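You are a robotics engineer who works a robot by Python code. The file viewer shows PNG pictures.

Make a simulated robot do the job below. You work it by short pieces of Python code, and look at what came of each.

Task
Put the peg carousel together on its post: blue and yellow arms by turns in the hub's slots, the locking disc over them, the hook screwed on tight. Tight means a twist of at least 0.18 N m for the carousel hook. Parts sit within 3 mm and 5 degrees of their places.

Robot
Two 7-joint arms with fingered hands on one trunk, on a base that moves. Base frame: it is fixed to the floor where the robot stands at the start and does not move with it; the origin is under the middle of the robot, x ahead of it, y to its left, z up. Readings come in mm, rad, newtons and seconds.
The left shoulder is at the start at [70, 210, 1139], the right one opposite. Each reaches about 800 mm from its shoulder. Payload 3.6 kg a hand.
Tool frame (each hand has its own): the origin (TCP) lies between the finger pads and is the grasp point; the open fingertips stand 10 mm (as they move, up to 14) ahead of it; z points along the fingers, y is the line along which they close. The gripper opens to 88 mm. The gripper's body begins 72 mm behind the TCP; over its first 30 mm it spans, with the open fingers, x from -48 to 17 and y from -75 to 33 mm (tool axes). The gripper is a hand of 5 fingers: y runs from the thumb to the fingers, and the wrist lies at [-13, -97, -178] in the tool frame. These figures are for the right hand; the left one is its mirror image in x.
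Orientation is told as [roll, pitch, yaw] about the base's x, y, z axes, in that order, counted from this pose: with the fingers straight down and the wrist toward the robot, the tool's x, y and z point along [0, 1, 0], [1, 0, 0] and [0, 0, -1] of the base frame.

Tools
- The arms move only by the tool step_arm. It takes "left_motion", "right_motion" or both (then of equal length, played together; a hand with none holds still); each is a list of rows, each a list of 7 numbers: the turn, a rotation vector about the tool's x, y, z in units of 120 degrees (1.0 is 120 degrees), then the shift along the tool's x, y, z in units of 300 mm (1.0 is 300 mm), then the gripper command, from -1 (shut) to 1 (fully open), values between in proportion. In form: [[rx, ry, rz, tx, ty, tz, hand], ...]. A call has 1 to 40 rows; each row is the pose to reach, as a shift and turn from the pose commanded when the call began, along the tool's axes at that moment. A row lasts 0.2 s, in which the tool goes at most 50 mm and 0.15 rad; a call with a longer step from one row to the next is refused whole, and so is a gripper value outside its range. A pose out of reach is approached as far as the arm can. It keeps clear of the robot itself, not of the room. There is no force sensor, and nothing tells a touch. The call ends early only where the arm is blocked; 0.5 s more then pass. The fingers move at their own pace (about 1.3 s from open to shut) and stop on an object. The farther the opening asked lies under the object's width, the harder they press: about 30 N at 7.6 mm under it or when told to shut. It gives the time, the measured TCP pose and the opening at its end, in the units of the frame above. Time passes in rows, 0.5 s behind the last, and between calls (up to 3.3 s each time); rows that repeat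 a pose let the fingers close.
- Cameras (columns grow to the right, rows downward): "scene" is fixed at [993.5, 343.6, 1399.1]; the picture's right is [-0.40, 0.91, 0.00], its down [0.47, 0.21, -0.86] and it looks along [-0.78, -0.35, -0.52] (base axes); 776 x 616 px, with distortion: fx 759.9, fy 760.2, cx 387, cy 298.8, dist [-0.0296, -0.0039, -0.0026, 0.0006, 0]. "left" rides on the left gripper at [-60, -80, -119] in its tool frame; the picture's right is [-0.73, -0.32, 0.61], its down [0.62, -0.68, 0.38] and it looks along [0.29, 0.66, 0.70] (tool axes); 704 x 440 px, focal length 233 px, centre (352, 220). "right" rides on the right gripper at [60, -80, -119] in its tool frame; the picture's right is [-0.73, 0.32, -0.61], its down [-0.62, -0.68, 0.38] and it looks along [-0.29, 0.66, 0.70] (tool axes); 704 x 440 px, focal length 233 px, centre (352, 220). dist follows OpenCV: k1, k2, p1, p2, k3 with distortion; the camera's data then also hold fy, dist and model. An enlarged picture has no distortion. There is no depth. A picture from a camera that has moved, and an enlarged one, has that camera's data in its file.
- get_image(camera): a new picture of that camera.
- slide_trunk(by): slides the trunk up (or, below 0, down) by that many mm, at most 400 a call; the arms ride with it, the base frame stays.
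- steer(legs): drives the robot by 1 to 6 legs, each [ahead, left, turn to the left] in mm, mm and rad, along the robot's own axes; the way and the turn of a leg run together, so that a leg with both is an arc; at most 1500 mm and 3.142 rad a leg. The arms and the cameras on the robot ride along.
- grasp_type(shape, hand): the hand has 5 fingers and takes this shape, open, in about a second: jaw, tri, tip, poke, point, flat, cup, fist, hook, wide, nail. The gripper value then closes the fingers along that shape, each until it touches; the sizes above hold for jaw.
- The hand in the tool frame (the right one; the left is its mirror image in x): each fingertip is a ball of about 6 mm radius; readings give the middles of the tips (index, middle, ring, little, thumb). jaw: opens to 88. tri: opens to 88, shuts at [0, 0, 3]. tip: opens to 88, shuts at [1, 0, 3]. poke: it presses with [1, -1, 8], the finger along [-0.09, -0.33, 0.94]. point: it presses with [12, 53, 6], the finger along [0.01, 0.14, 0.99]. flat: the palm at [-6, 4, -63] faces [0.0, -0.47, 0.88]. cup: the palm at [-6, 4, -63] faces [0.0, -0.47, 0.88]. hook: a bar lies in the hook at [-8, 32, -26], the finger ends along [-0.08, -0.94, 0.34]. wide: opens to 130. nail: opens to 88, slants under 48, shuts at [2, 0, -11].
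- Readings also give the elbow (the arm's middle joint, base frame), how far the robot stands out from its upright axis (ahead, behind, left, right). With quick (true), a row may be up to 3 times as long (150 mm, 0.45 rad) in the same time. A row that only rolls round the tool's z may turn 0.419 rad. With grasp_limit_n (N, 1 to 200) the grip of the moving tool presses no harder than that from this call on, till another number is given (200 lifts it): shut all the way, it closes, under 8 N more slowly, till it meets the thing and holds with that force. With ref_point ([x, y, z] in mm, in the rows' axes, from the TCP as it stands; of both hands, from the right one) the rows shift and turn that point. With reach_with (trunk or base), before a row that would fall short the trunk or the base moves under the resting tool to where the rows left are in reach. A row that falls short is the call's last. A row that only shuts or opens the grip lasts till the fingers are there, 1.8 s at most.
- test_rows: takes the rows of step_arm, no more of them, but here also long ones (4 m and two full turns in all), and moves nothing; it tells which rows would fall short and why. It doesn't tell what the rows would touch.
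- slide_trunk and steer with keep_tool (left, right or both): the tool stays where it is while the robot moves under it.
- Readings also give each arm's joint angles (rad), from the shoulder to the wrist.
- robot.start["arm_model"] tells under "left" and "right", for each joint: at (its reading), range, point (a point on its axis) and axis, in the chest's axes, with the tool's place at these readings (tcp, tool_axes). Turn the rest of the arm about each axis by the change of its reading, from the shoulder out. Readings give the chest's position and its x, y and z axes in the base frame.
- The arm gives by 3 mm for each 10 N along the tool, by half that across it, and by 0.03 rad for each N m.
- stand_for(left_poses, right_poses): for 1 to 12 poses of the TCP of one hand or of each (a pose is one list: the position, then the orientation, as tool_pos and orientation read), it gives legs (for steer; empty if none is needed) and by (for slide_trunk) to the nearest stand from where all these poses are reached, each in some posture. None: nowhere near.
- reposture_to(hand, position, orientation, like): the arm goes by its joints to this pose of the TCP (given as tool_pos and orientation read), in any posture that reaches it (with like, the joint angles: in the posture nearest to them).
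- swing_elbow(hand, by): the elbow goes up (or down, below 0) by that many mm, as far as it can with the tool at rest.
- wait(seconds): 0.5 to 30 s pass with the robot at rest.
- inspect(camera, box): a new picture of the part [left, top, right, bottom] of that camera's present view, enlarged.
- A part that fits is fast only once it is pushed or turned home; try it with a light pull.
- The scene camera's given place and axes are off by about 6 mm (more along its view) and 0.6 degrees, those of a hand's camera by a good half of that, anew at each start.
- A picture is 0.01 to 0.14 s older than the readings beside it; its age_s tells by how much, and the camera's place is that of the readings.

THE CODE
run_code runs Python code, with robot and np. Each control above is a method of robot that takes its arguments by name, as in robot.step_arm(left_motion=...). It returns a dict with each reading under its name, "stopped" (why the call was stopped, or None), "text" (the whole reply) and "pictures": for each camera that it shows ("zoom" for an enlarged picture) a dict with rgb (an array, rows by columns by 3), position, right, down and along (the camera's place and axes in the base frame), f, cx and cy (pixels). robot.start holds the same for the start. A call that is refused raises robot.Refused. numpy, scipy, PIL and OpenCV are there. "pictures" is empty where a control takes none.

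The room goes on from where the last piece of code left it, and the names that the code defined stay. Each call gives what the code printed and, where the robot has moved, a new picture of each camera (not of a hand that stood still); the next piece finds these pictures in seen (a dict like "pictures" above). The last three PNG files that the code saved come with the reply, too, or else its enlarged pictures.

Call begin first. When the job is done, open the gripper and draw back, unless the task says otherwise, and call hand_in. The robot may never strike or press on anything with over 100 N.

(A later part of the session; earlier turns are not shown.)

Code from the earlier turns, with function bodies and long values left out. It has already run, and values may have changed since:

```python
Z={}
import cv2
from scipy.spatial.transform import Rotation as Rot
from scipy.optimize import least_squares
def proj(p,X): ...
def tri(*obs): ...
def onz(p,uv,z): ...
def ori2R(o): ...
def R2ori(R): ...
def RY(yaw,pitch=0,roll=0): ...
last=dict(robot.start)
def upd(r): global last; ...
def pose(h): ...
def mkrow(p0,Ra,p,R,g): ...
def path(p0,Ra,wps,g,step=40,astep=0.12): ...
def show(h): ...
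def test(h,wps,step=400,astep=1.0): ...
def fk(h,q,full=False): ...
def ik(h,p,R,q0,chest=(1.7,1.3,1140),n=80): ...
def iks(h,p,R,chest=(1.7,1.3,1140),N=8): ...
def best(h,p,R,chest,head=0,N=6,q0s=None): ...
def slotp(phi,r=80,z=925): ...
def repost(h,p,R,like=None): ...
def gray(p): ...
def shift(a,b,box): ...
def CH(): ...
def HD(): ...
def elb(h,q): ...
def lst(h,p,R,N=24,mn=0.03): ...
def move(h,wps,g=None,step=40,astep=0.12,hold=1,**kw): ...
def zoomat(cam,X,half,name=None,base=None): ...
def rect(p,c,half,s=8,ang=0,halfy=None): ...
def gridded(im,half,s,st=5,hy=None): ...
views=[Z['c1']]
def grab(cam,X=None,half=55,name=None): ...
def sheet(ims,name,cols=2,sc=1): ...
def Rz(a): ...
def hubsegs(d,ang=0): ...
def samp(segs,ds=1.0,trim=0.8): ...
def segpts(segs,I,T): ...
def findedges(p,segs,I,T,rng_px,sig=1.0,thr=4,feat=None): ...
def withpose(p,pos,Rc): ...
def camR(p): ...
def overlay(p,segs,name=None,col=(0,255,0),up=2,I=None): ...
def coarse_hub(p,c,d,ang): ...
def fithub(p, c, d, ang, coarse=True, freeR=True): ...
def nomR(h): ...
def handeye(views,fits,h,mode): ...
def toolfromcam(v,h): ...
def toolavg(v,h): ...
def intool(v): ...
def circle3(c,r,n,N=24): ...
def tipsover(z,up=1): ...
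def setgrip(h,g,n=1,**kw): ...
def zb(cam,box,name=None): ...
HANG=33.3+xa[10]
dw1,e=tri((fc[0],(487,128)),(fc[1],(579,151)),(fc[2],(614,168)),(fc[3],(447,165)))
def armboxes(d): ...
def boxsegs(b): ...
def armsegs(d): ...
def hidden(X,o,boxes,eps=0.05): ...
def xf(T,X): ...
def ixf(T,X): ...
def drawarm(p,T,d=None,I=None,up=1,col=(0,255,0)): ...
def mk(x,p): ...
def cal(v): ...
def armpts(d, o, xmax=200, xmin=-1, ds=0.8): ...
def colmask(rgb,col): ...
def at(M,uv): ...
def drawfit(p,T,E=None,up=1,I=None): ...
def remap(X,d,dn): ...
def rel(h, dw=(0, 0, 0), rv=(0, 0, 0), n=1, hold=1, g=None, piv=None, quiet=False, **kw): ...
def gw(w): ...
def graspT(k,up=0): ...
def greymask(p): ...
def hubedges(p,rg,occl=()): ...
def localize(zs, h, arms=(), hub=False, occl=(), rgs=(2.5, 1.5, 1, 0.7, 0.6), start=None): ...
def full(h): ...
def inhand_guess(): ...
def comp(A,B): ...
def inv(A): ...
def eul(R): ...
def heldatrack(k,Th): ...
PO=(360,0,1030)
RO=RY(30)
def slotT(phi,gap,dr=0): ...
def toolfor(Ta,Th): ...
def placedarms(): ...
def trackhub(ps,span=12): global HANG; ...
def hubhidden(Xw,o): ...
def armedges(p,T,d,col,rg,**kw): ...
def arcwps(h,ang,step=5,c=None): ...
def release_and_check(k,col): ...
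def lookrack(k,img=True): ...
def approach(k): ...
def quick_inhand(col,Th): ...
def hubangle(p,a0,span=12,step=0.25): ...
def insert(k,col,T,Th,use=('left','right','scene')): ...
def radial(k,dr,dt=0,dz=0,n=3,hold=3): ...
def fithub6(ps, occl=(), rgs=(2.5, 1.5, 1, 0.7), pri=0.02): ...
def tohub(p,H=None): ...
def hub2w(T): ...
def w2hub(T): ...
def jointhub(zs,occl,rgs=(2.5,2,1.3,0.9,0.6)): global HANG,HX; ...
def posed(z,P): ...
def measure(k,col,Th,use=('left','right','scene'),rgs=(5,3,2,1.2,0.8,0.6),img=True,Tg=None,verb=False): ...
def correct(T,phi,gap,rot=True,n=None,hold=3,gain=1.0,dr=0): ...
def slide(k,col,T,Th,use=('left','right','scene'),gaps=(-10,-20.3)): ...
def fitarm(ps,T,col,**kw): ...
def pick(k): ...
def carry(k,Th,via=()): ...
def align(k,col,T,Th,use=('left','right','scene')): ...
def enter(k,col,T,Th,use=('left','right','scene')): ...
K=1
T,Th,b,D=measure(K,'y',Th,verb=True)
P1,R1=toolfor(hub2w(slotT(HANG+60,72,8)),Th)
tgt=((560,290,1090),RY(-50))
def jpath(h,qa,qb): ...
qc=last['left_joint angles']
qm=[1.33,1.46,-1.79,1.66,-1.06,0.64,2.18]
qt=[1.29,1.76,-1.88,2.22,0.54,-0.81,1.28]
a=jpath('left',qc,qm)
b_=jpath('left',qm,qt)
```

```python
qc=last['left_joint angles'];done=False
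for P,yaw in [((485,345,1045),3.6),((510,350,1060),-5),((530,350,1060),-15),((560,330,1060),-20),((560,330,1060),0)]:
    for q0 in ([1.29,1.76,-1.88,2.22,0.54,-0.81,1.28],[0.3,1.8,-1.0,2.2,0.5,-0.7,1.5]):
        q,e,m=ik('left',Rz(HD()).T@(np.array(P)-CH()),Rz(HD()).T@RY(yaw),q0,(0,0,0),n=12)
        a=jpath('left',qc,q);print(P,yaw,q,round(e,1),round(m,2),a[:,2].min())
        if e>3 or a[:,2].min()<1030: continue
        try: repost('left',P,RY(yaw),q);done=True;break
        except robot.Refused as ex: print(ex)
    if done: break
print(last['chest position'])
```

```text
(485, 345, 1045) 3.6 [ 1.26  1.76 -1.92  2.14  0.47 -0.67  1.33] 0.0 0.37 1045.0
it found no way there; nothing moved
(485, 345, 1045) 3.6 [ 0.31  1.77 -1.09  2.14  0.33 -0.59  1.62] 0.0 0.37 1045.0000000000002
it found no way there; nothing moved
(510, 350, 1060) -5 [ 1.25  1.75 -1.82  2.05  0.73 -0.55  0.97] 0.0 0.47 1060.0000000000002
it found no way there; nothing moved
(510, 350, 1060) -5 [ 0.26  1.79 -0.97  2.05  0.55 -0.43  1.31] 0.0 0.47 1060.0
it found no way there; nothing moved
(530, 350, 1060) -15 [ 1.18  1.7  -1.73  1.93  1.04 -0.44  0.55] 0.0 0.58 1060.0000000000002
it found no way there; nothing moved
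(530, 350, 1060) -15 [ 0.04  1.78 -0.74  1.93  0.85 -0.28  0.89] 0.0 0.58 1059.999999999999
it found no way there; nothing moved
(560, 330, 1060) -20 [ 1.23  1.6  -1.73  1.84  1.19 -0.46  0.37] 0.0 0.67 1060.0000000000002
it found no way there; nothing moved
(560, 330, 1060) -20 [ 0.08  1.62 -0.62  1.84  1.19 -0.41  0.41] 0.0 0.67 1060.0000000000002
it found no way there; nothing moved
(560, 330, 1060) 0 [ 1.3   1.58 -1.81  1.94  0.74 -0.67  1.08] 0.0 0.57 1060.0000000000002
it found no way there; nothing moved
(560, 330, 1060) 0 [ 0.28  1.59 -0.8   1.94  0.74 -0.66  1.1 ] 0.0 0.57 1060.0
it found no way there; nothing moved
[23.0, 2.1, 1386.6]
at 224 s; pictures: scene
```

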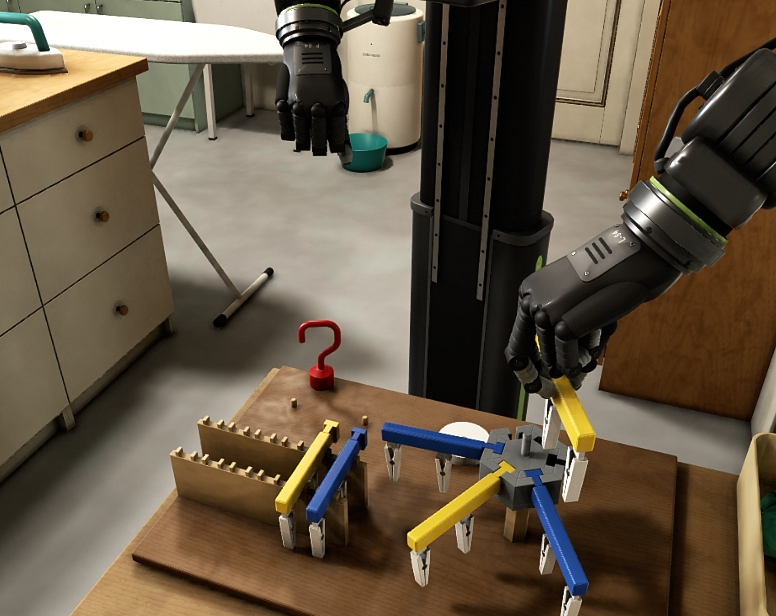

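```python
def fkw(h,q):
    p,R=fk(h,q);M=Rz(HD());return M@p+CH(),M@R
def followq(h,qb,frac,n=8,zmin=1030,dry=False):
    qa=np.array(last[h+'_joint angles']);p0,R0_=pose(h);pf,Rf=fkw(h,qa);wps=[]
    for t in np.linspace(0,frac,n+1)[1:]:
        p,R=fkw(h,qa+(np.array(qb)-qa)*t);wps.append((p+p0-pf,R@Rf.T@R0_))
    assert min(w[0][2] for w in wps)>zmin,min(w[0][2] for w in wps)
    if dry: return wps
    move(h,wps,step=20,astep=0.08,hold=0)
qt=np.array([1.6,1.72,-2.2,2.12,0.45,-0.68,1.35])
print(jpath('left',last['left_joint angles'],qt))
w=followq('left',qt,1,16,dry=True);print(test('left',w+[toolfor(hub2w(slotT(HANG+60,-20)),Th)],20,0.08)['text'].split('\n')[0])
followq('left',qt,0.3,6);followq('left',qt,0.45,6)
```

```text
[[ 558.37  281.11 1073.25    0.09    0.19  -59.49]
 [ 570.06  250.75 1091.07   -0.57  -12.71  -53.08]
 [ 582.77  242.18 1106.53   -2.17  -21.46  -42.72]
 [ 589.98  252.85 1111.23   -4.6   -24.89  -29.65]
 [ 583.97  275.91 1101.16   -6.32  -22.53  -16.26]
 [ 558.21  302.28 1078.21   -5.77  -14.87   -4.88]
 [ 509.49  323.27 1049.82   -2.74   -2.92    3.58]]
every row is in reach
left [ 581.9  239.7 1100.7] [ -1.89 -20.4  -45.55] w 5.9 q [ 1.56  1.55 -2.06  1.81 -0.55  0.25  1.89] el [ 253.9  471.  1370.5] t 225.2
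left [ 588.4  269.  1101.8] [ -5.73 -23.26 -20.68] w 5.8 q [ 1.41  1.62 -1.95  1.95 -0.13 -0.17  1.69] el [ 231.9  481.  1376.5] t 227.0
at 227 s; pictures: scene, left
```

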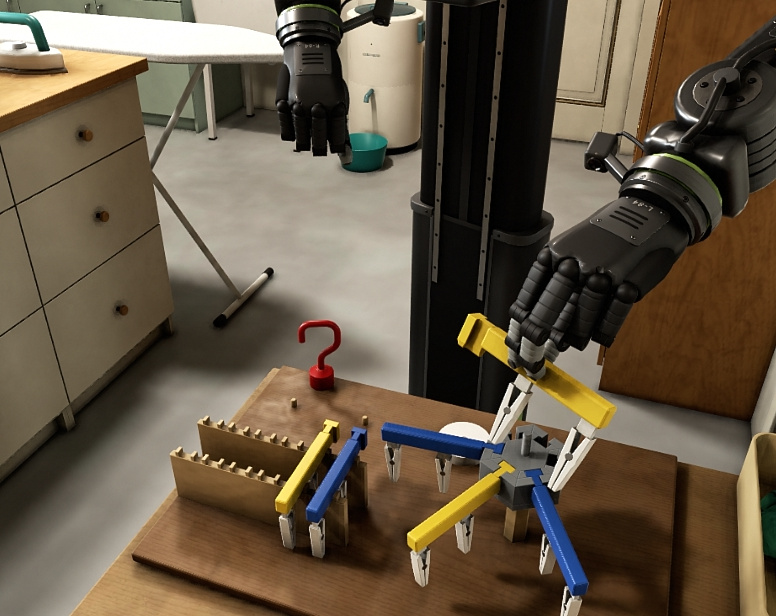

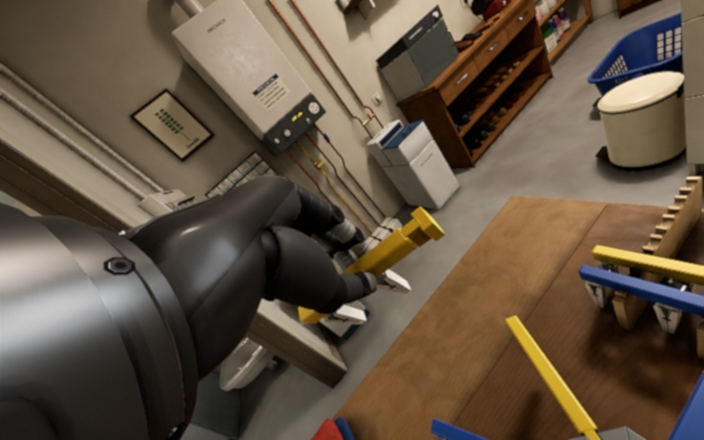

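```python
followq('left',[1.35,1.75,-1.95,2.14,0.45,-0.68,1.35],1,8)
move('right',[(PO,RO)],hold=1)
def carry(k,Th,via=()):
    p,R=pose('left')
    if p[2]<1000: rel('left',(0,0,1010-p[2]),n=9,hold=0,quiet=True)
    phi=HANG+60*k;tf=lambda g,dr=0: toolfor(hub2w(slotT(phi,g,dr)),Th)
    wps=list(via)+[tf(72,8)]
    r=test('left',wps+[tf(-20)],40,0.12);print(r['text'].split('\n')[0]);assert 'every row' in r['text']
    for w in wps:
        move('left',[w],step=25,astep=0.09,hold=0);assert np.linalg.norm(pose('left')[0]-w[0])<6
    move('left',[tf(18)],step=12,astep=0.06,hold=4)
carry(K,Th)
T,Th,b,D=measure(K,'y',Th,verb=True)
```

```text
left [ 507.   336.6 1058.2] [-1.43 -2.92  4.01] w 5.8 q [ 1.23  1.74 -1.84  2.14  0.45 -0.66  1.38] el [ 197.1  486.6 1387.9] t 229.3
right [ 360.3    0.7 1031.3] [ 0.11  0.11 30.08] w 0.0 q [ 1.39  0.19 -2.06  2.12  0.44 -1.12  1.54] el [ 314.5 -330.7 1316.8] t 230.3
every row is in reach
left [ 479.7  332.  1009.8] [2.64 1.2  4.53] w 5.8 q [ 1.16  1.66 -1.92  2.13  0.32 -0.75  1.5 ] el [ 218.2  482.1 1374.4] t 231.5
left [477.7 324.7 955.8] [2.46 1.78 4.64] w 5.7 q [ 1.07  1.51 -1.98  2.    0.14 -0.71  1.73] el [ 255.4  471.7 1354.6] t 233.3
   {'n': [228, 277, 183], 'med': 0.061, 'dp': {'left': array([-0.81,  0.24, -0.3 ]), 'right': array([ 0.2 , -0.17,  0.42])}}
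 hub 33.57 [ 1.11 -0.53  0.08] [0.81 1.72] foot(rad,tan,gap) [-0.69  1.48 18.65] rpy [ 3.31  2.3  -1.57] [145, 142, 136] 0.063 | hand [1.62 2.73 3.35] [ 3.16  3.86 -2.61] w 5.7
at 233 s; pictures: scene, right, left, sh.png
```

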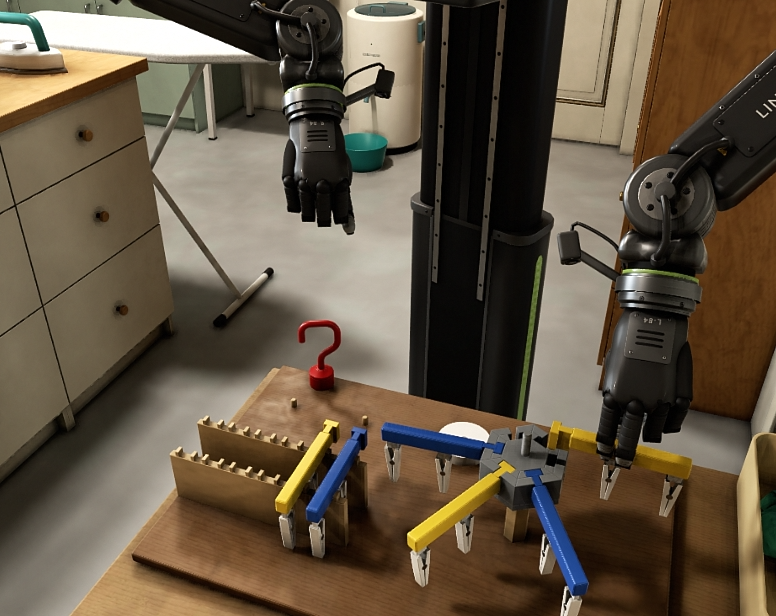

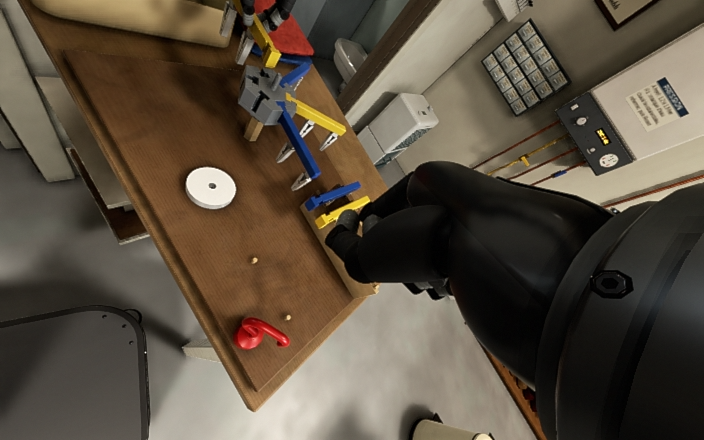

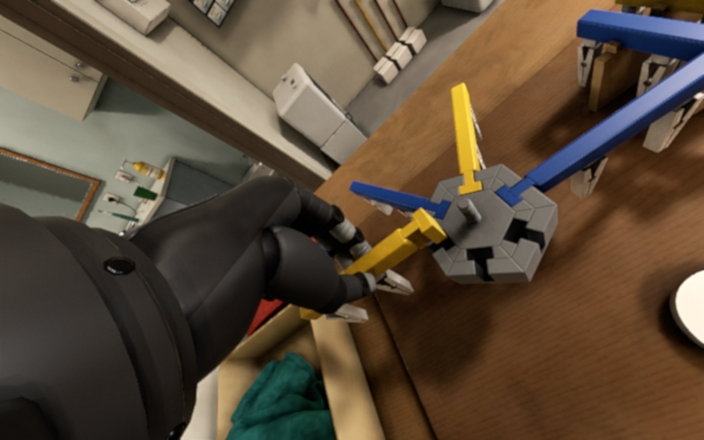

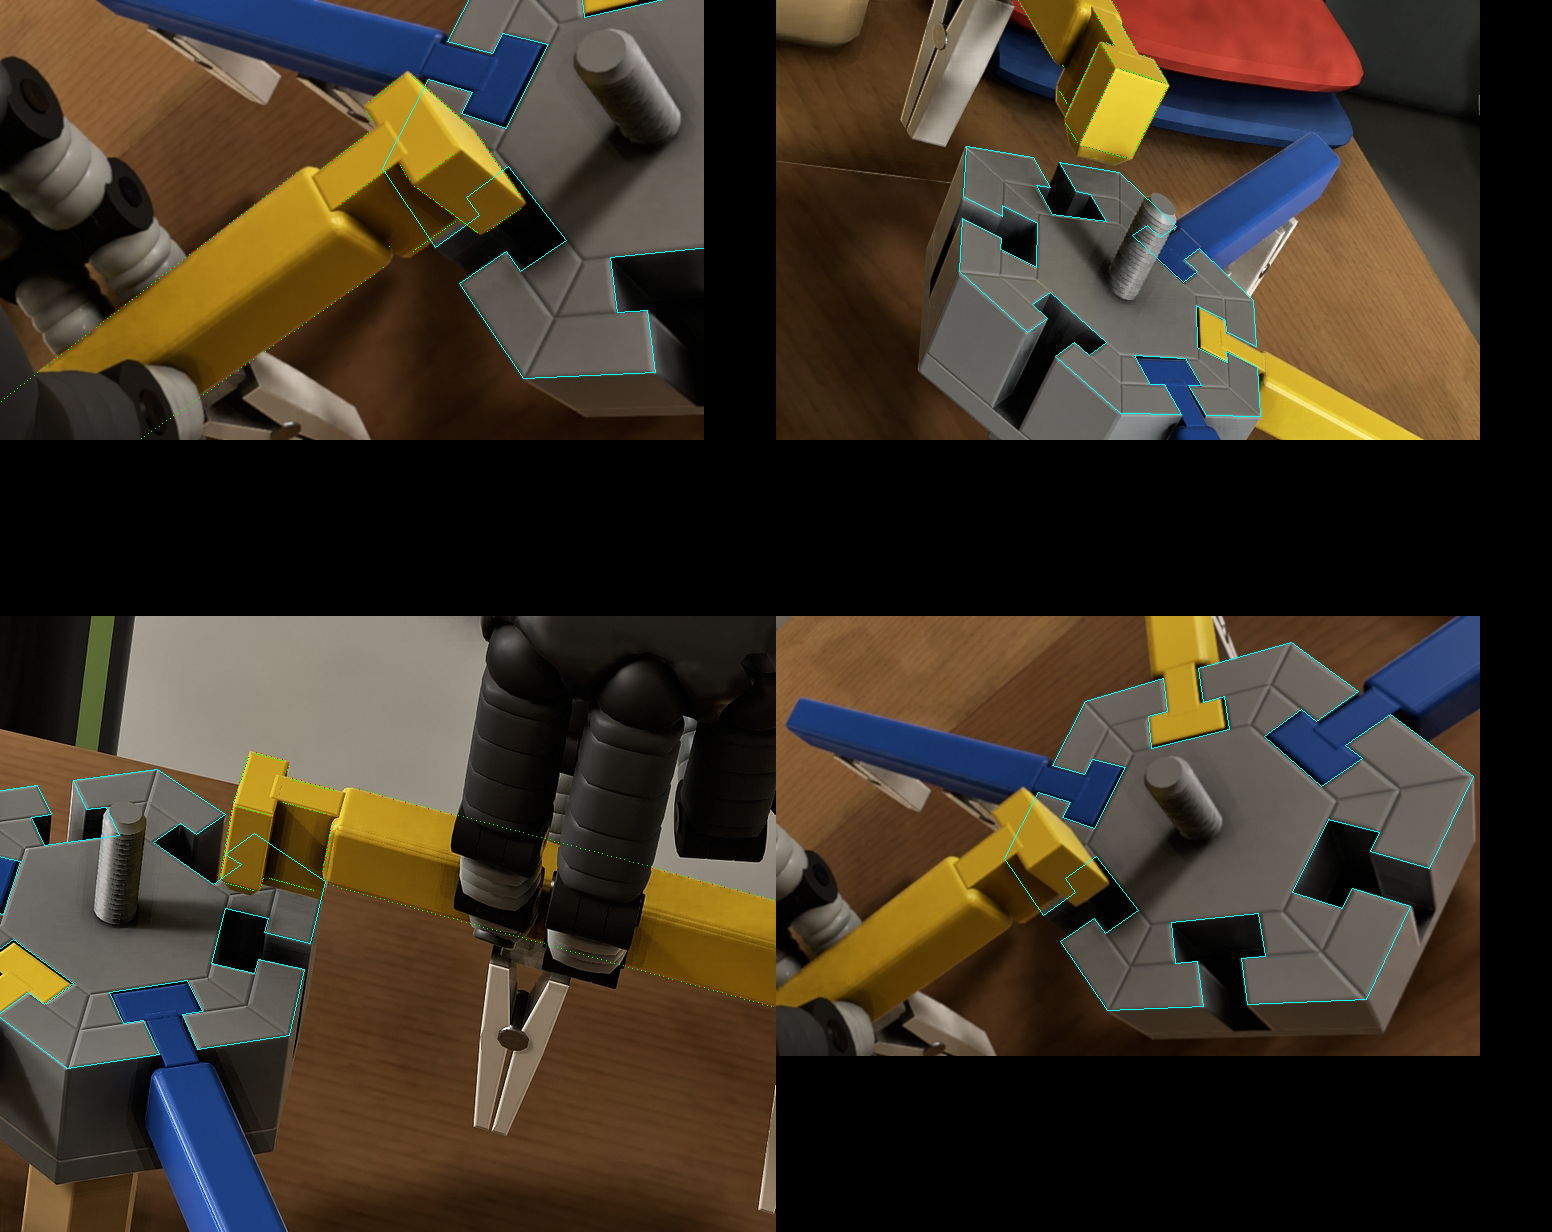

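```python
T,Th,b,D,ok=align(K,'y',T,Th)
if ok: T,Th,b,D,ok=enter(K,'y',T,Th)
if ok: T,Th,b,D=slide(K,'y',T,Th)
```

```text
hub 33.44 [ 1.21 -0.58  0.11] [0.74 1.75] foot(rad,tan,gap) [-0.98 -1.48  6.71] rpy [ 0.63 -0.47  2.09] [141, 148, 139] 0.069 | hand [1.21 1.08 3.27] [ 3.81  3.37 -0.7 ] w 6.8
 hub 33.50 [ 1.13 -0.55  0.06] [0.71 1.73] foot(rad,tan,gap) [ 0.53 -0.67  7.21] rpy [0.1  0.   0.01] [148, 152, 140] 0.064 | hand [1.2  1.07 3.33] [ 3.76  3.38 -0.64] w 6.8
 hub 33.30 [ 1.11 -0.7  -0.02] [0.72 1.82] foot(rad,tan,gap) [ 0.6  -0.01  1.75] rpy [-0.05  0.02  0.2 ] [141, 151, 145] 0.074 | hand [1.24 1.09 3.42] [ 3.68  3.39 -0.52] w 6.8
 hub 33.32 [ 1.14 -0.77  0.02] [0.86 1.8 ] foot(rad,tan,gap) [-0.1   0.49 -2.72] rpy [-0.08  0.02  0.2 ] [112, 126, 127] 0.086 | hand [1.23 1.02 3.29] [ 3.6   3.29 -0.51] w 6.8
 hub 33.33 [ 1.18 -0.71  0.05] [0.9  1.88] foot(rad,tan,gap) [-0.29 -0.16 -9.58] rpy [-0.16  0.42 -0.23] [97, 100, 118] 0.073 | hand [1.25 1.47 3.65] [ 3.6   3.67 -0.98] w 6.7
 hub 33.48 [ 1.37 -0.64  0.25] [0.82 1.87] foot(rad,tan,gap) [  0.84  -0.1  -20.62] rpy [-0.1   0.58 -0.02] [30, 19, 45] 0.081 | hand [2.01 1.3  3.73] [ 3.67  3.84 -0.67] w 6.7
at 243 s; pictures: scene, left, sh.png
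```

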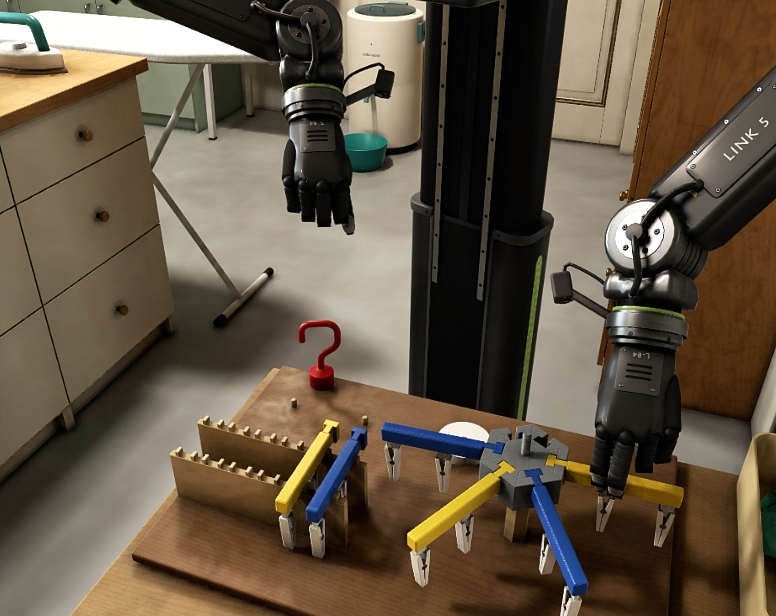

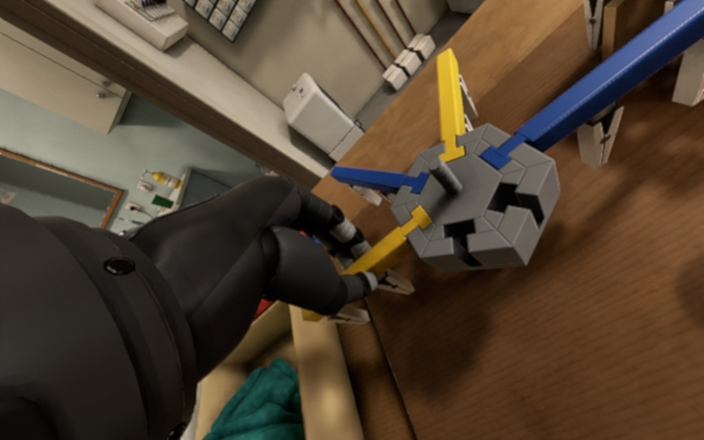

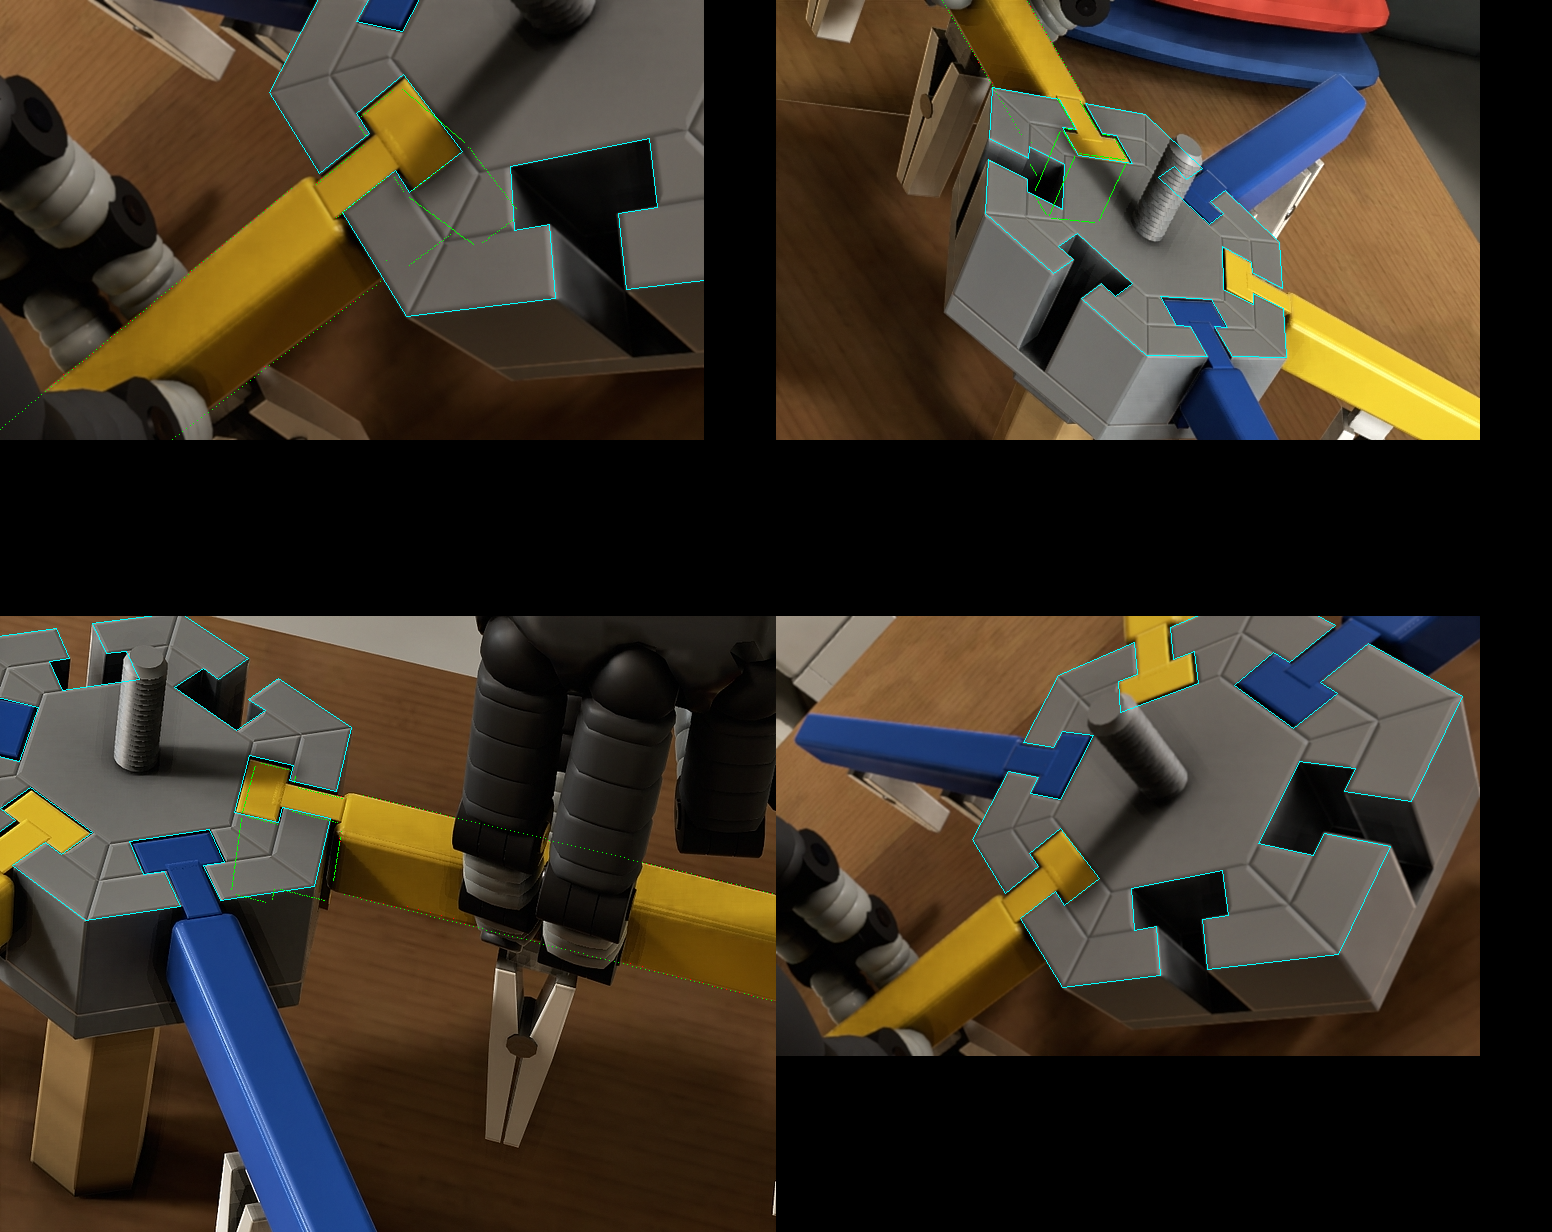

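```python
_=release_and_check(K,'y')
p,R=pose('left');move('left',[((p[0],p[1],1005),RY(3.6))],hold=2)
for ang in (30,45,60,70):
    w=arcwps('left',ang,5);p_,R_=w[-1];w+=[(p_-[0,0,45],R_),(p_-[0,0,90],R_)]
    r=test('left',w,20,0.15);print(ang,r['text'].split('\n')[0])
DZ=[cal(zoomat('right',[385,165,825],38)),cal(zoomat('scene',[385,165,825],42)),cal(zoomat('right',[345,-50,850],48)),cal(zoomat('scene',[345,-50,850],48))]
sheet([z['rgb'] for z in DZ],'sh2.png')
```

```text
left [477.1 325.7 919.5] [ 4.13 -1.95  4.07] w 24.9 q [ 1.06  1.4  -2.11  1.91 -0.13 -0.77  2.  ] el [ 274.7  457.2 1334.6] t 244.3
  tips [[-8.4, 19.0, 3.8], [6.3, 18.4, 2.6], [20.4, -5.7, -47.6], [29.5, -7.2, -53.4], [0.1, -19.9, 3.1]]
 hub 33.44 [ 1.28 -0.51  0.14] [0.57 1.99] foot(rad,tan,gap) [ -0.33  -0.06 -19.99] rpy [0.82 2.72 0.05] [54, 38, 84] 0.073 | hand [  0.33   1.86 -25.58] [ 4.72  6.31 -0.46] w 24.9
left [ 475.6  327.8 1004.9] [-0.11  0.06  3.67] w 24.9 q [ 1.18  1.67 -1.97  2.13  0.24 -0.68  1.58] el [ 214.6  483.  1379.8] t 247.1
  off by [ 1.8 -1.1  0.1] 
30 every row is in reach
45 every row is in reach
60 left hand would fall short: row 11, 12, 13, 14, 15, 16, 17, 18 (row 11: joint 1, 7 at its end (1 is at the shoulder); short by 5.0 mm and 0.052 rad; another posture of the arm reaches the last pose; with reach_with the robot looks for a place from which the rows are in reach)
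70 left hand would fall short: row 11, 12, 13, 14, 15, 16, 17, 18, 19, 20 (row 11: joint 1, 7 at its end (1 is at the shoulder); short by 5.0 mm and 0.052 rad; another posture of the arm reaches the last pose; with reach_with the robot looks for a place from which the rows are in reach)
at 247 s; pictures: scene, left, sh.png, sh2.png
```

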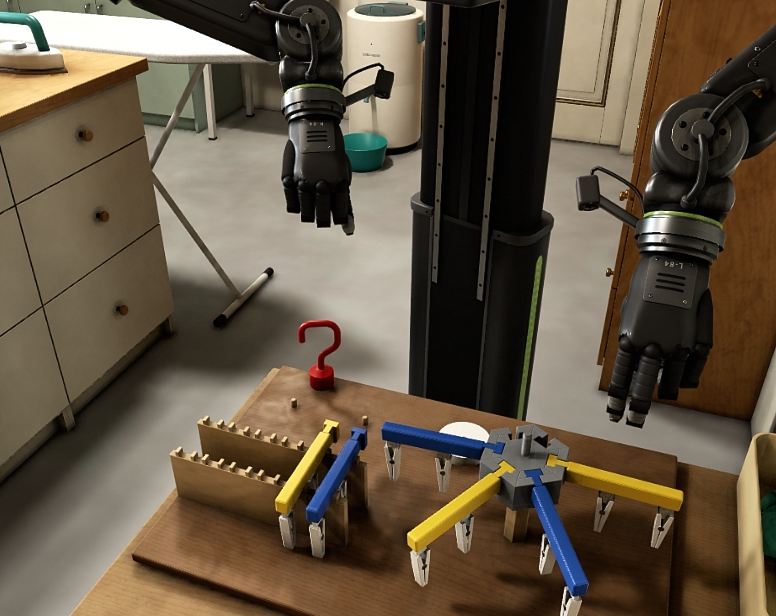

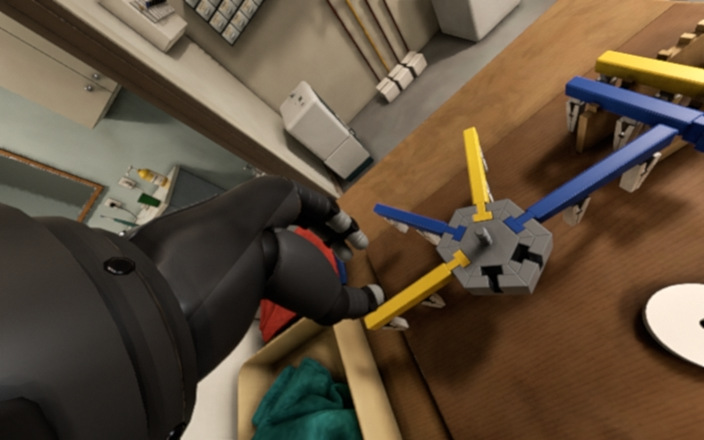

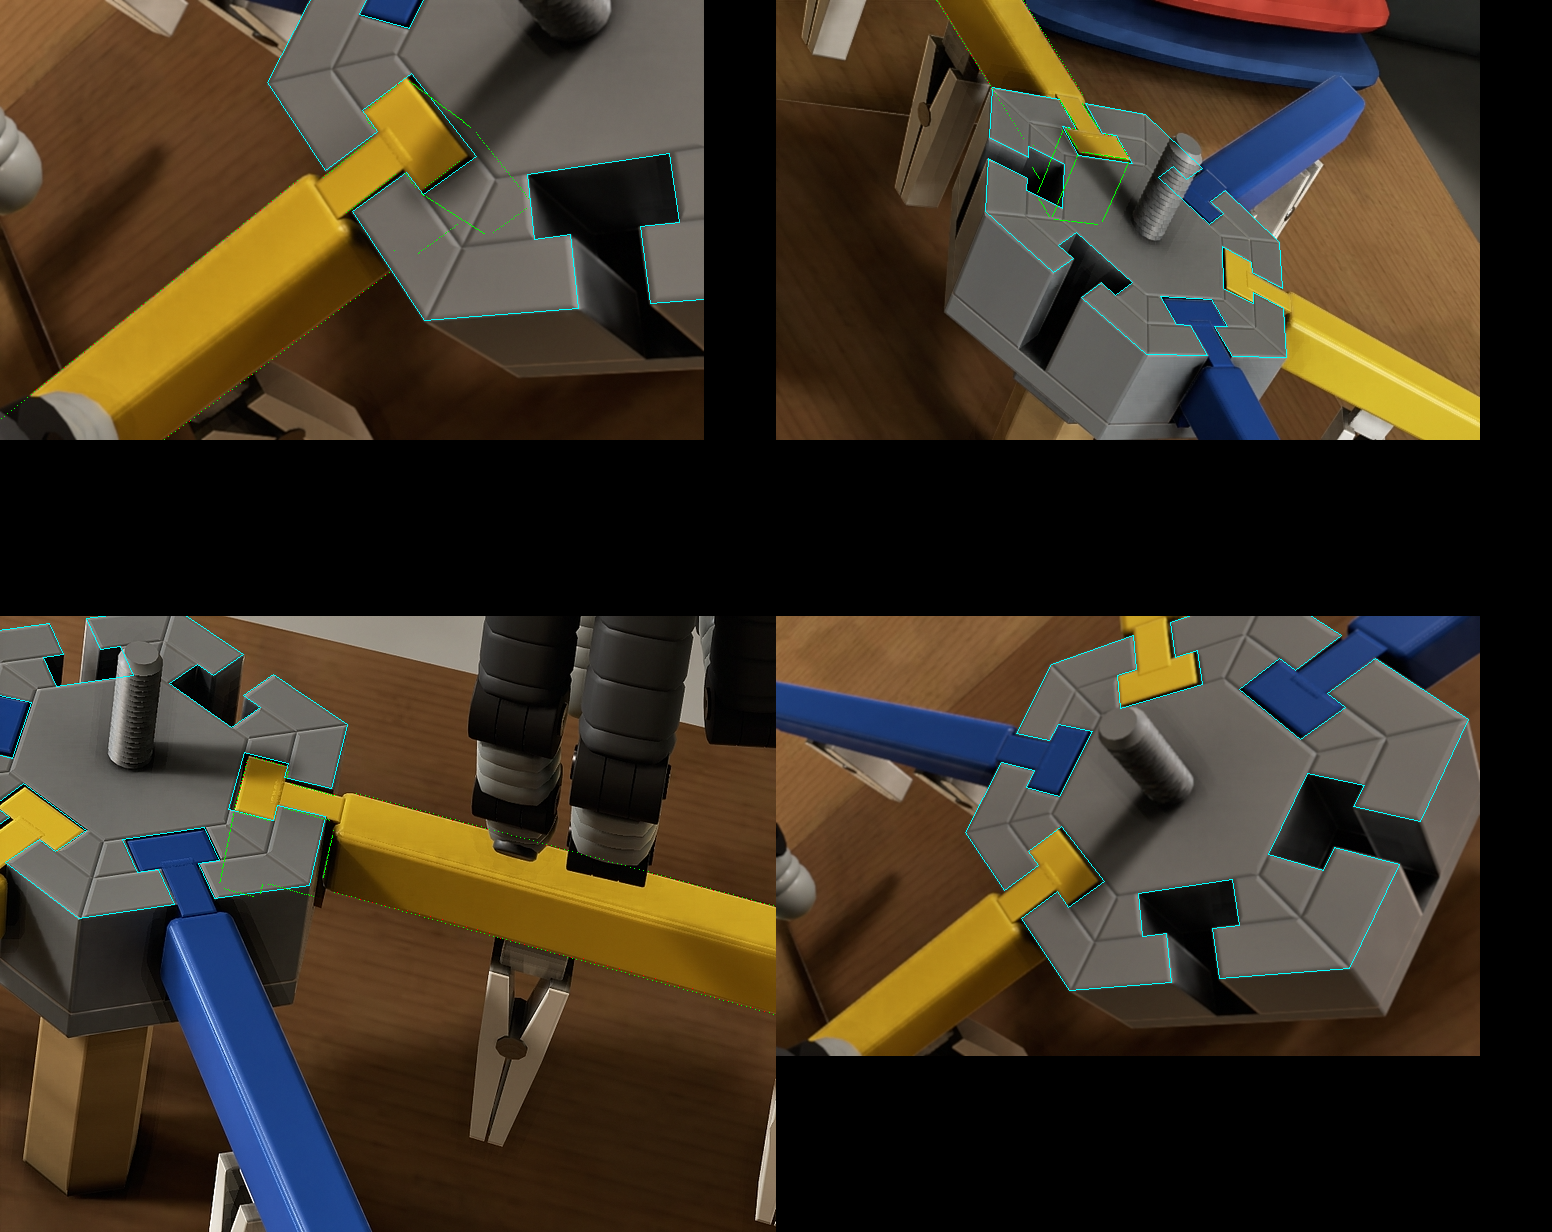

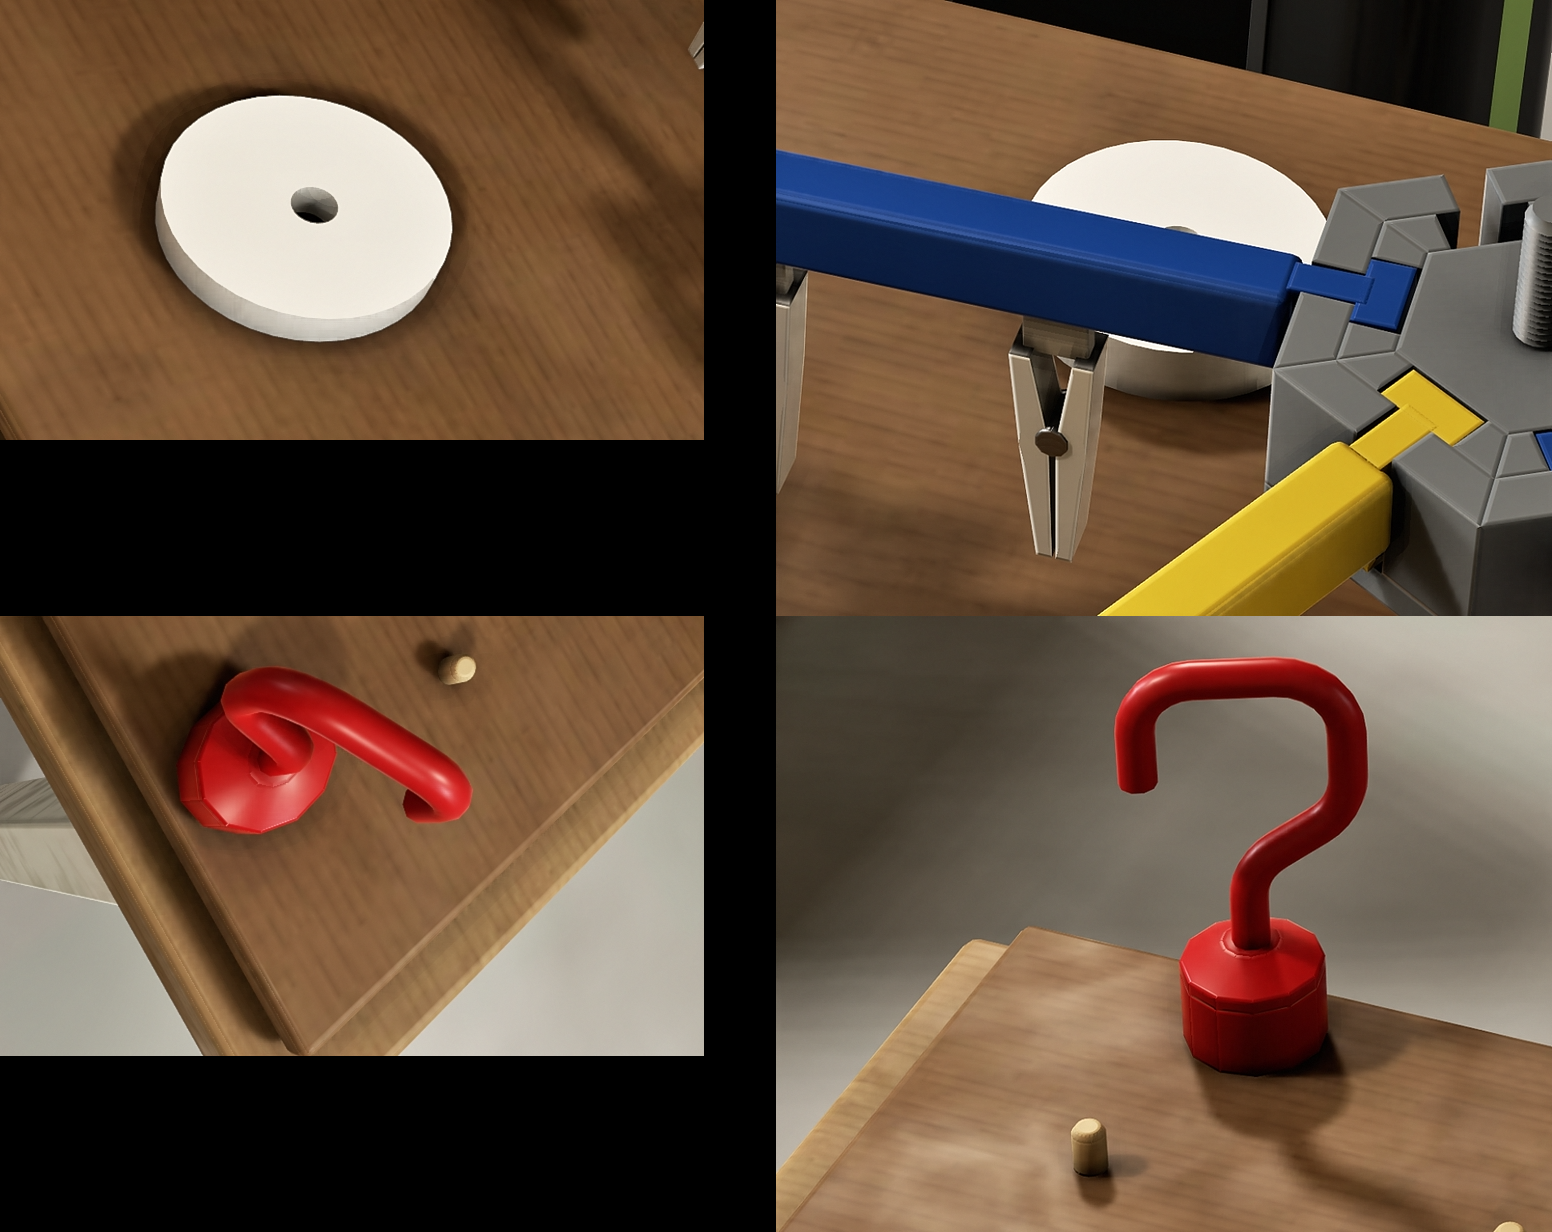

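```python
def circ(c,r,Rm=np.eye(3),N=72):
    t=np.linspace(0,2*np.pi,N+1);P=np.array(c)+(np.c_[r*np.cos(t),r*np.sin(t),0*t])@Rm.T;return np.stack([P[:-1],P[1:]],1)
def whitemask(p):
    f=cv2.GaussianBlur(p['rgb'],(0,0),1).astype(float);mx=f.max(2);mn=f.min(2);return ((mx-mn)<0.2*mx)&(mx>150)
h0=cal(Z['hub0']);lv=[cal(views[i]) for i in (2,10)]
c,e=tri((DZ[0],(314,205)),(h0,(210,149)),(lv[0],(216,72)),(lv[1],(497,94)));print('disc top centre',c,e)
def fitdisc(ps,c,r=28,rh=4.6,Rm=np.eye(3),rgs=(3,2,1,0.7),freeR=False,freer=True):
    for rg in rgs:
        data=[]
        for p in ps:
            pxmm=p['f']/((c-p['position'])@p['along']);M=whitemask(p)
            for j,rr in enumerate((r,rh)):
                sg=circ(c,rr,Rm,120 if j==0 else 40);I=np.arange(len(sg));m,n,ok=findedges(p,sg,I,np.full(len(sg),.5),max(2,min(rg,2 if j else 9)*pxmm))
                ok&=at(M,m+3.5*n)|at(M,m-3.5*n);U=((sg.mean(1)-c)@Rm);U/=np.linalg.norm(U,axis=1)[:,None]
                data.append((p,j,U[ok],m[ok],n[ok],pxmm))
        def un(x): return c+x[:3],r+x[3],rh+x[4],Rot.from_rotvec([x[5]/100,x[6]/100,0]).as_matrix()@Rm
        def res(x):
            c_,r_,rh_,R_=un(x)
            return np.r_[np.concatenate([((proj(p,c_+(U*(r_,rh_)[j])@R_.T)-m)*n).sum(1)/s for p,j,U,m,n,s in data]),x[3:5]*(0.01 if freer else 100),x[5:]*(0.02 if freeR else 100)]
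        rr_=least_squares(res,np.zeros(7),loss='cauchy',f_scale=max(.15,rg/5));c,r,rh,Rm=un(rr_.x)
    return c,r,rh,Rm,[len(d[2]) for d in data],round(float(np.median(np.abs(rr_.fun))),3)
DC,DR,DH,_,n_,md=fitdisc([DZ[0],h0]+lv,c);print(DC,DR,DH,n_,md)
ims=[]
for p in [DZ[0],h0]:
    I=overlay(p,circ(DC,DR),up=1);I=overlay(p,circ(DC,DH),up=1,I=I)
    I=overlay(p,circ(DC-[0,0,10],DR),up=1,I=I,col=(255,0,0));I=overlay(p,circ(DC-[0,0,12],DR),up=1,I=I,col=(0,0,255));ims.append(I)
sheet(ims,'sh.png')
# hook
hs=DZ[3];hr=DZ[2]
print('stem base',tri((hs,(476,332)),(hr,(281,147))))
print('free end',tri((hs,(361,170)),(hr,(418,190))))
print('dowel1',tri((hs,(313,509)),(hr,(464,52))),dw1)
```

```text
disc top centre [383.   166.23 826.93] [0.7, 0.9, 0.3, 1.0]
[382.71 166.65 827.15] 28.968093605045848 4.673900035518747 [118, 40, 85, 28, 96, 30, 32, 10] 0.172
stem base (array([345.76, -30.33, 837.51]), [1.0, 1.0])
free end (array([354.81, -48.31, 878.29]), [0.0, 0.0])
dowel1 (array([396.51, -39.06, 825.69]), [0.2, 0.2]) [398.64 -37.68 826.19]
at 247 s; pictures: sh.png
```

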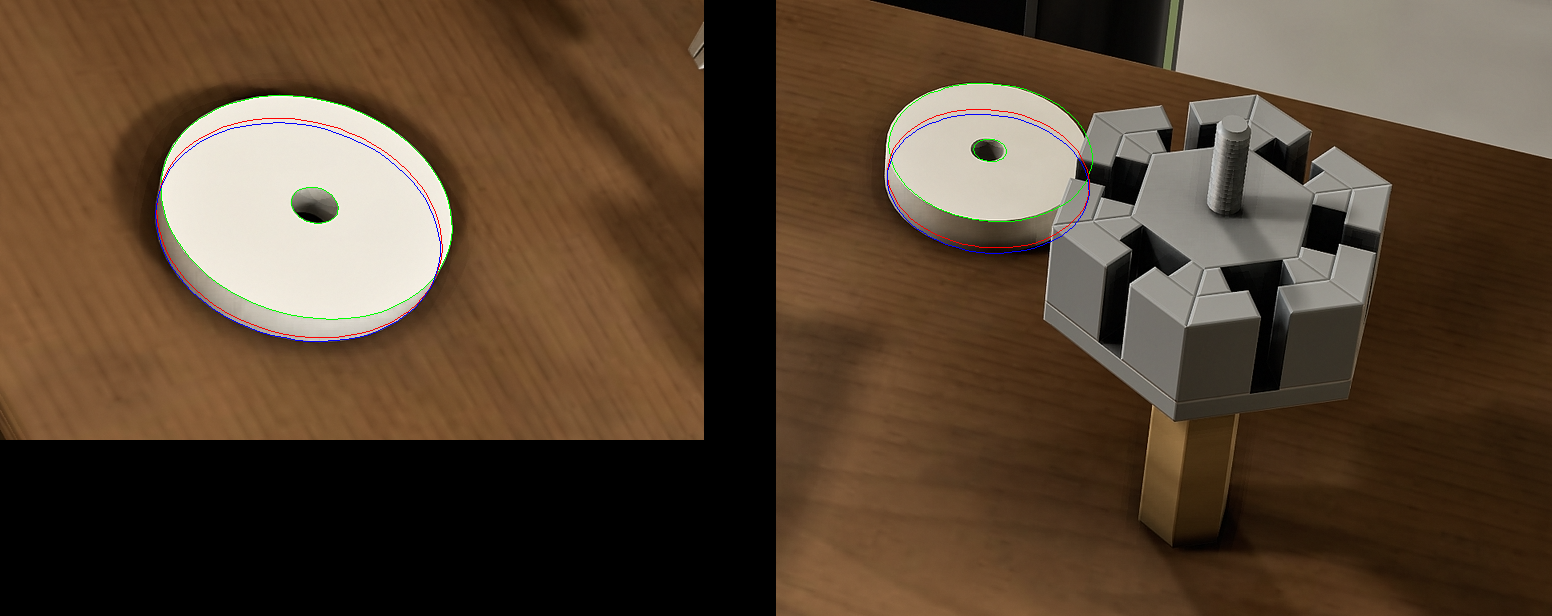

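```python
move('right',[((300,-170,1100),RY(30))],hold=0)
p,R=pose('left');move('left',[((500,335,1070),R)],hold=0)
qm=[1.33,1.46,-1.79,1.66,-1.06,0.64,2.18]
print(jpath('left',last['left_joint angles'],qm))
repost('left',(560,280,1070),RY(-60),qm)
DB=816.2
def discT(c,up,yaw=-90): return np.array([c[0],c[1],DB+10.8+up]),RY(yaw)
w=[((400,170,1030),RY(-90)),discT(DC,0),discT(DC,30),discT((358,90),30),discT((358,90),0)]
print(test('left',w,30,0.1)['text'].split('\n')[0])
move('left',w[:1],g=gw(72))
```

```text
right [ 315.4 -128.8 1082.7] [ 0.23  0.   30.08] w 0.0 q [ 1.58  0.7  -2.18  2.51  0.38 -1.02  1.42] el [ 228.3 -461.3 1374.2] t 248.4
  off by [-15.4 -41.2  17.3] 
left [ 501.   333.9 1070. ] [-0.11  0.11  3.61] w 24.9 q [ 1.22  1.76 -1.77  2.17  0.6  -0.73  1.24] el [ 191.9  487.5 1392.9] t 249.3
[[ 497.89  335.21 1073.68    0.     -0.13    3.59]
 [ 554.12  314.4  1097.51   -3.43  -13.58   -4.23]
 [ 585.32  285.61 1117.16   -4.54  -22.5   -15.34]
 [ 593.91  258.15 1123.18   -3.28  -25.74  -28.94]
 [ 586.54  242.62 1112.41   -1.22  -22.65  -42.59]
 [ 571.76  247.61 1088.73   -0.12  -13.65  -53.55]
 [ 557.25  276.88 1061.69   -0.16    0.01  -60.44]]
left [ 560.2  280.8 1070.2] [ -0.06   0.   -59.93] w 24.9 q [ 1.33  1.49 -1.76  1.68 -1.09  0.66  2.21] el [ 268.7  461.9 1370.7] t 251.5
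every row is in reach
left [ 399.3  169.1 1029.4] [ -0.06   0.   -90.07] w 73.7 q [ 1.17  1.49 -1.83  2.16 -1.4   0.56  2.18] el [ 264.6  467.8 1360.6] t 253.1
at 253 s; pictures: scene, right, left
```

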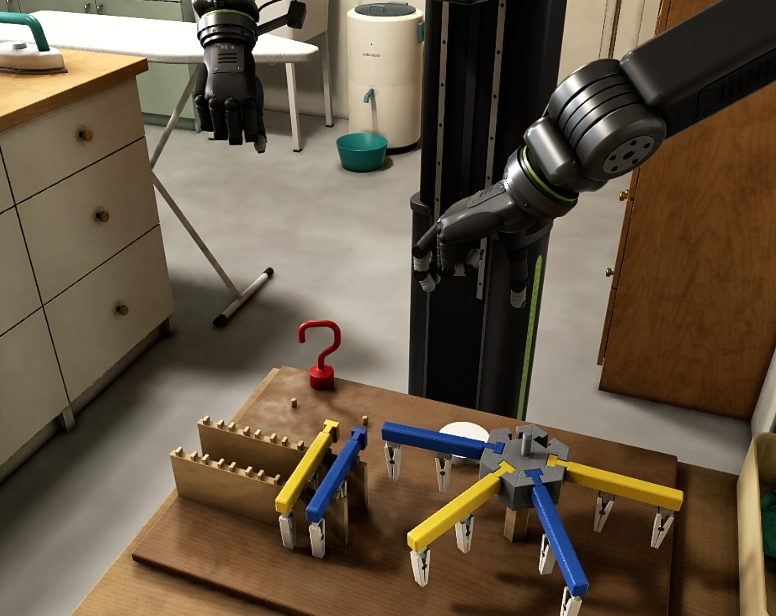

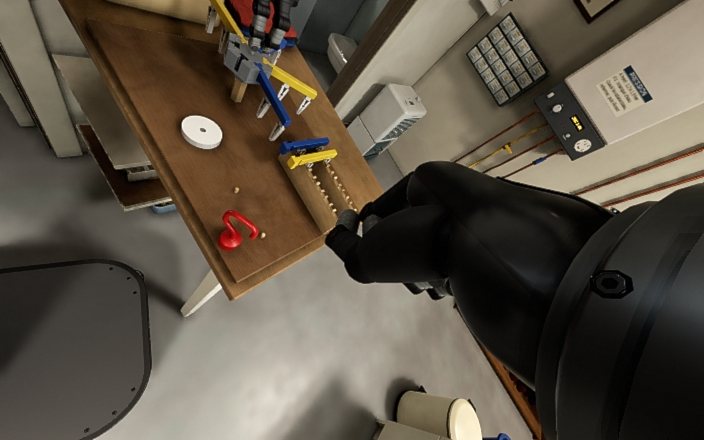

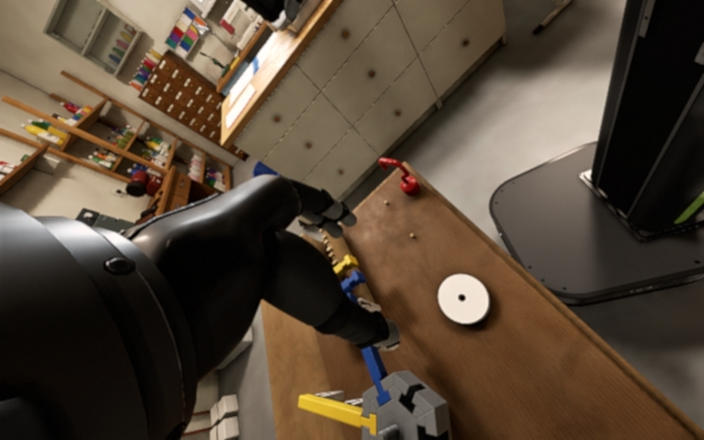

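```python
w=[discT(DC,200,-60),discT(DC,0,-60),discT(DC,30,-60),discT((352,95),30,-60),discT((352,95),0,-60)]
print(test('left',w,20,0.06)['text'].split('\n')[0])
move('left',w[:1],astep=0.06,hold=0)
move('left',[discT(DC,110,-60)],step=20,hold=0)
move('left',[discT(DC,30,-60)],step=15,hold=3)
def lookdisc(h,c,img=True):
    z=zoomat(h,c,45);Tt=toolavg(z,h);q=cal(z)
    c2,_,_,_,n_,md=fitdisc([q],c,DR,DH,freer=False)
    o=q['position'];c3=o+(c2-o)*(c[2]-o[2])/(c2[2]-o[2])
    print('disc seen',c2,'at known height',c3,'in tool',ixf(Tt,c3),n_,md)
    if img: sheet([overlay(q,circ(c2,DR),up=1),zoomat('scene',c+[0,0,40],90)['rgb']],'sh.png')
    return c3-Tt[0]
d=lookdisc('left',DC);print(d,last['left_fingertips'])
```

```text
every row is in reach
left [ 383.2  166.7 1027.6] [  0.    -0.11 -60.05] w 73.7 q [-0.6   0.76  0.21  2.37 -2.13  1.1   2.71] el [  98.6  420.7 1191.3] t 258.0
left [382.7 166.8 936.8] [ -0.06  -0.11 -60.28] w 73.7 q [-0.56  0.67  0.04  2.11 -2.2   0.92  2.51] el [  90.9  395.3 1171.2] t 259.5
left [382.8 166.7 856.1] [  0.17   0.34 -59.7 ] w 73.7 q [-0.48  0.58 -0.08  1.83 -2.19  0.77  2.33] el [  96.1  369.6 1144.3] t 261.3
disc seen [372.81 163.38 821.98] at known height [370.13 164.61 827.15] in tool [-12.15  -4.33  28.95] [0, 0] 0.0
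[-12.67  -2.19 -28.97] [[-7.5, 42.1, 4.0], [6.2, 41.9, 3.0], [20.4, -5.7, -47.6], [30.1, -7.4, -52.2], [0.0, -41.7, 2.7]]
at 261 s; pictures: scene, left, sh.png
```

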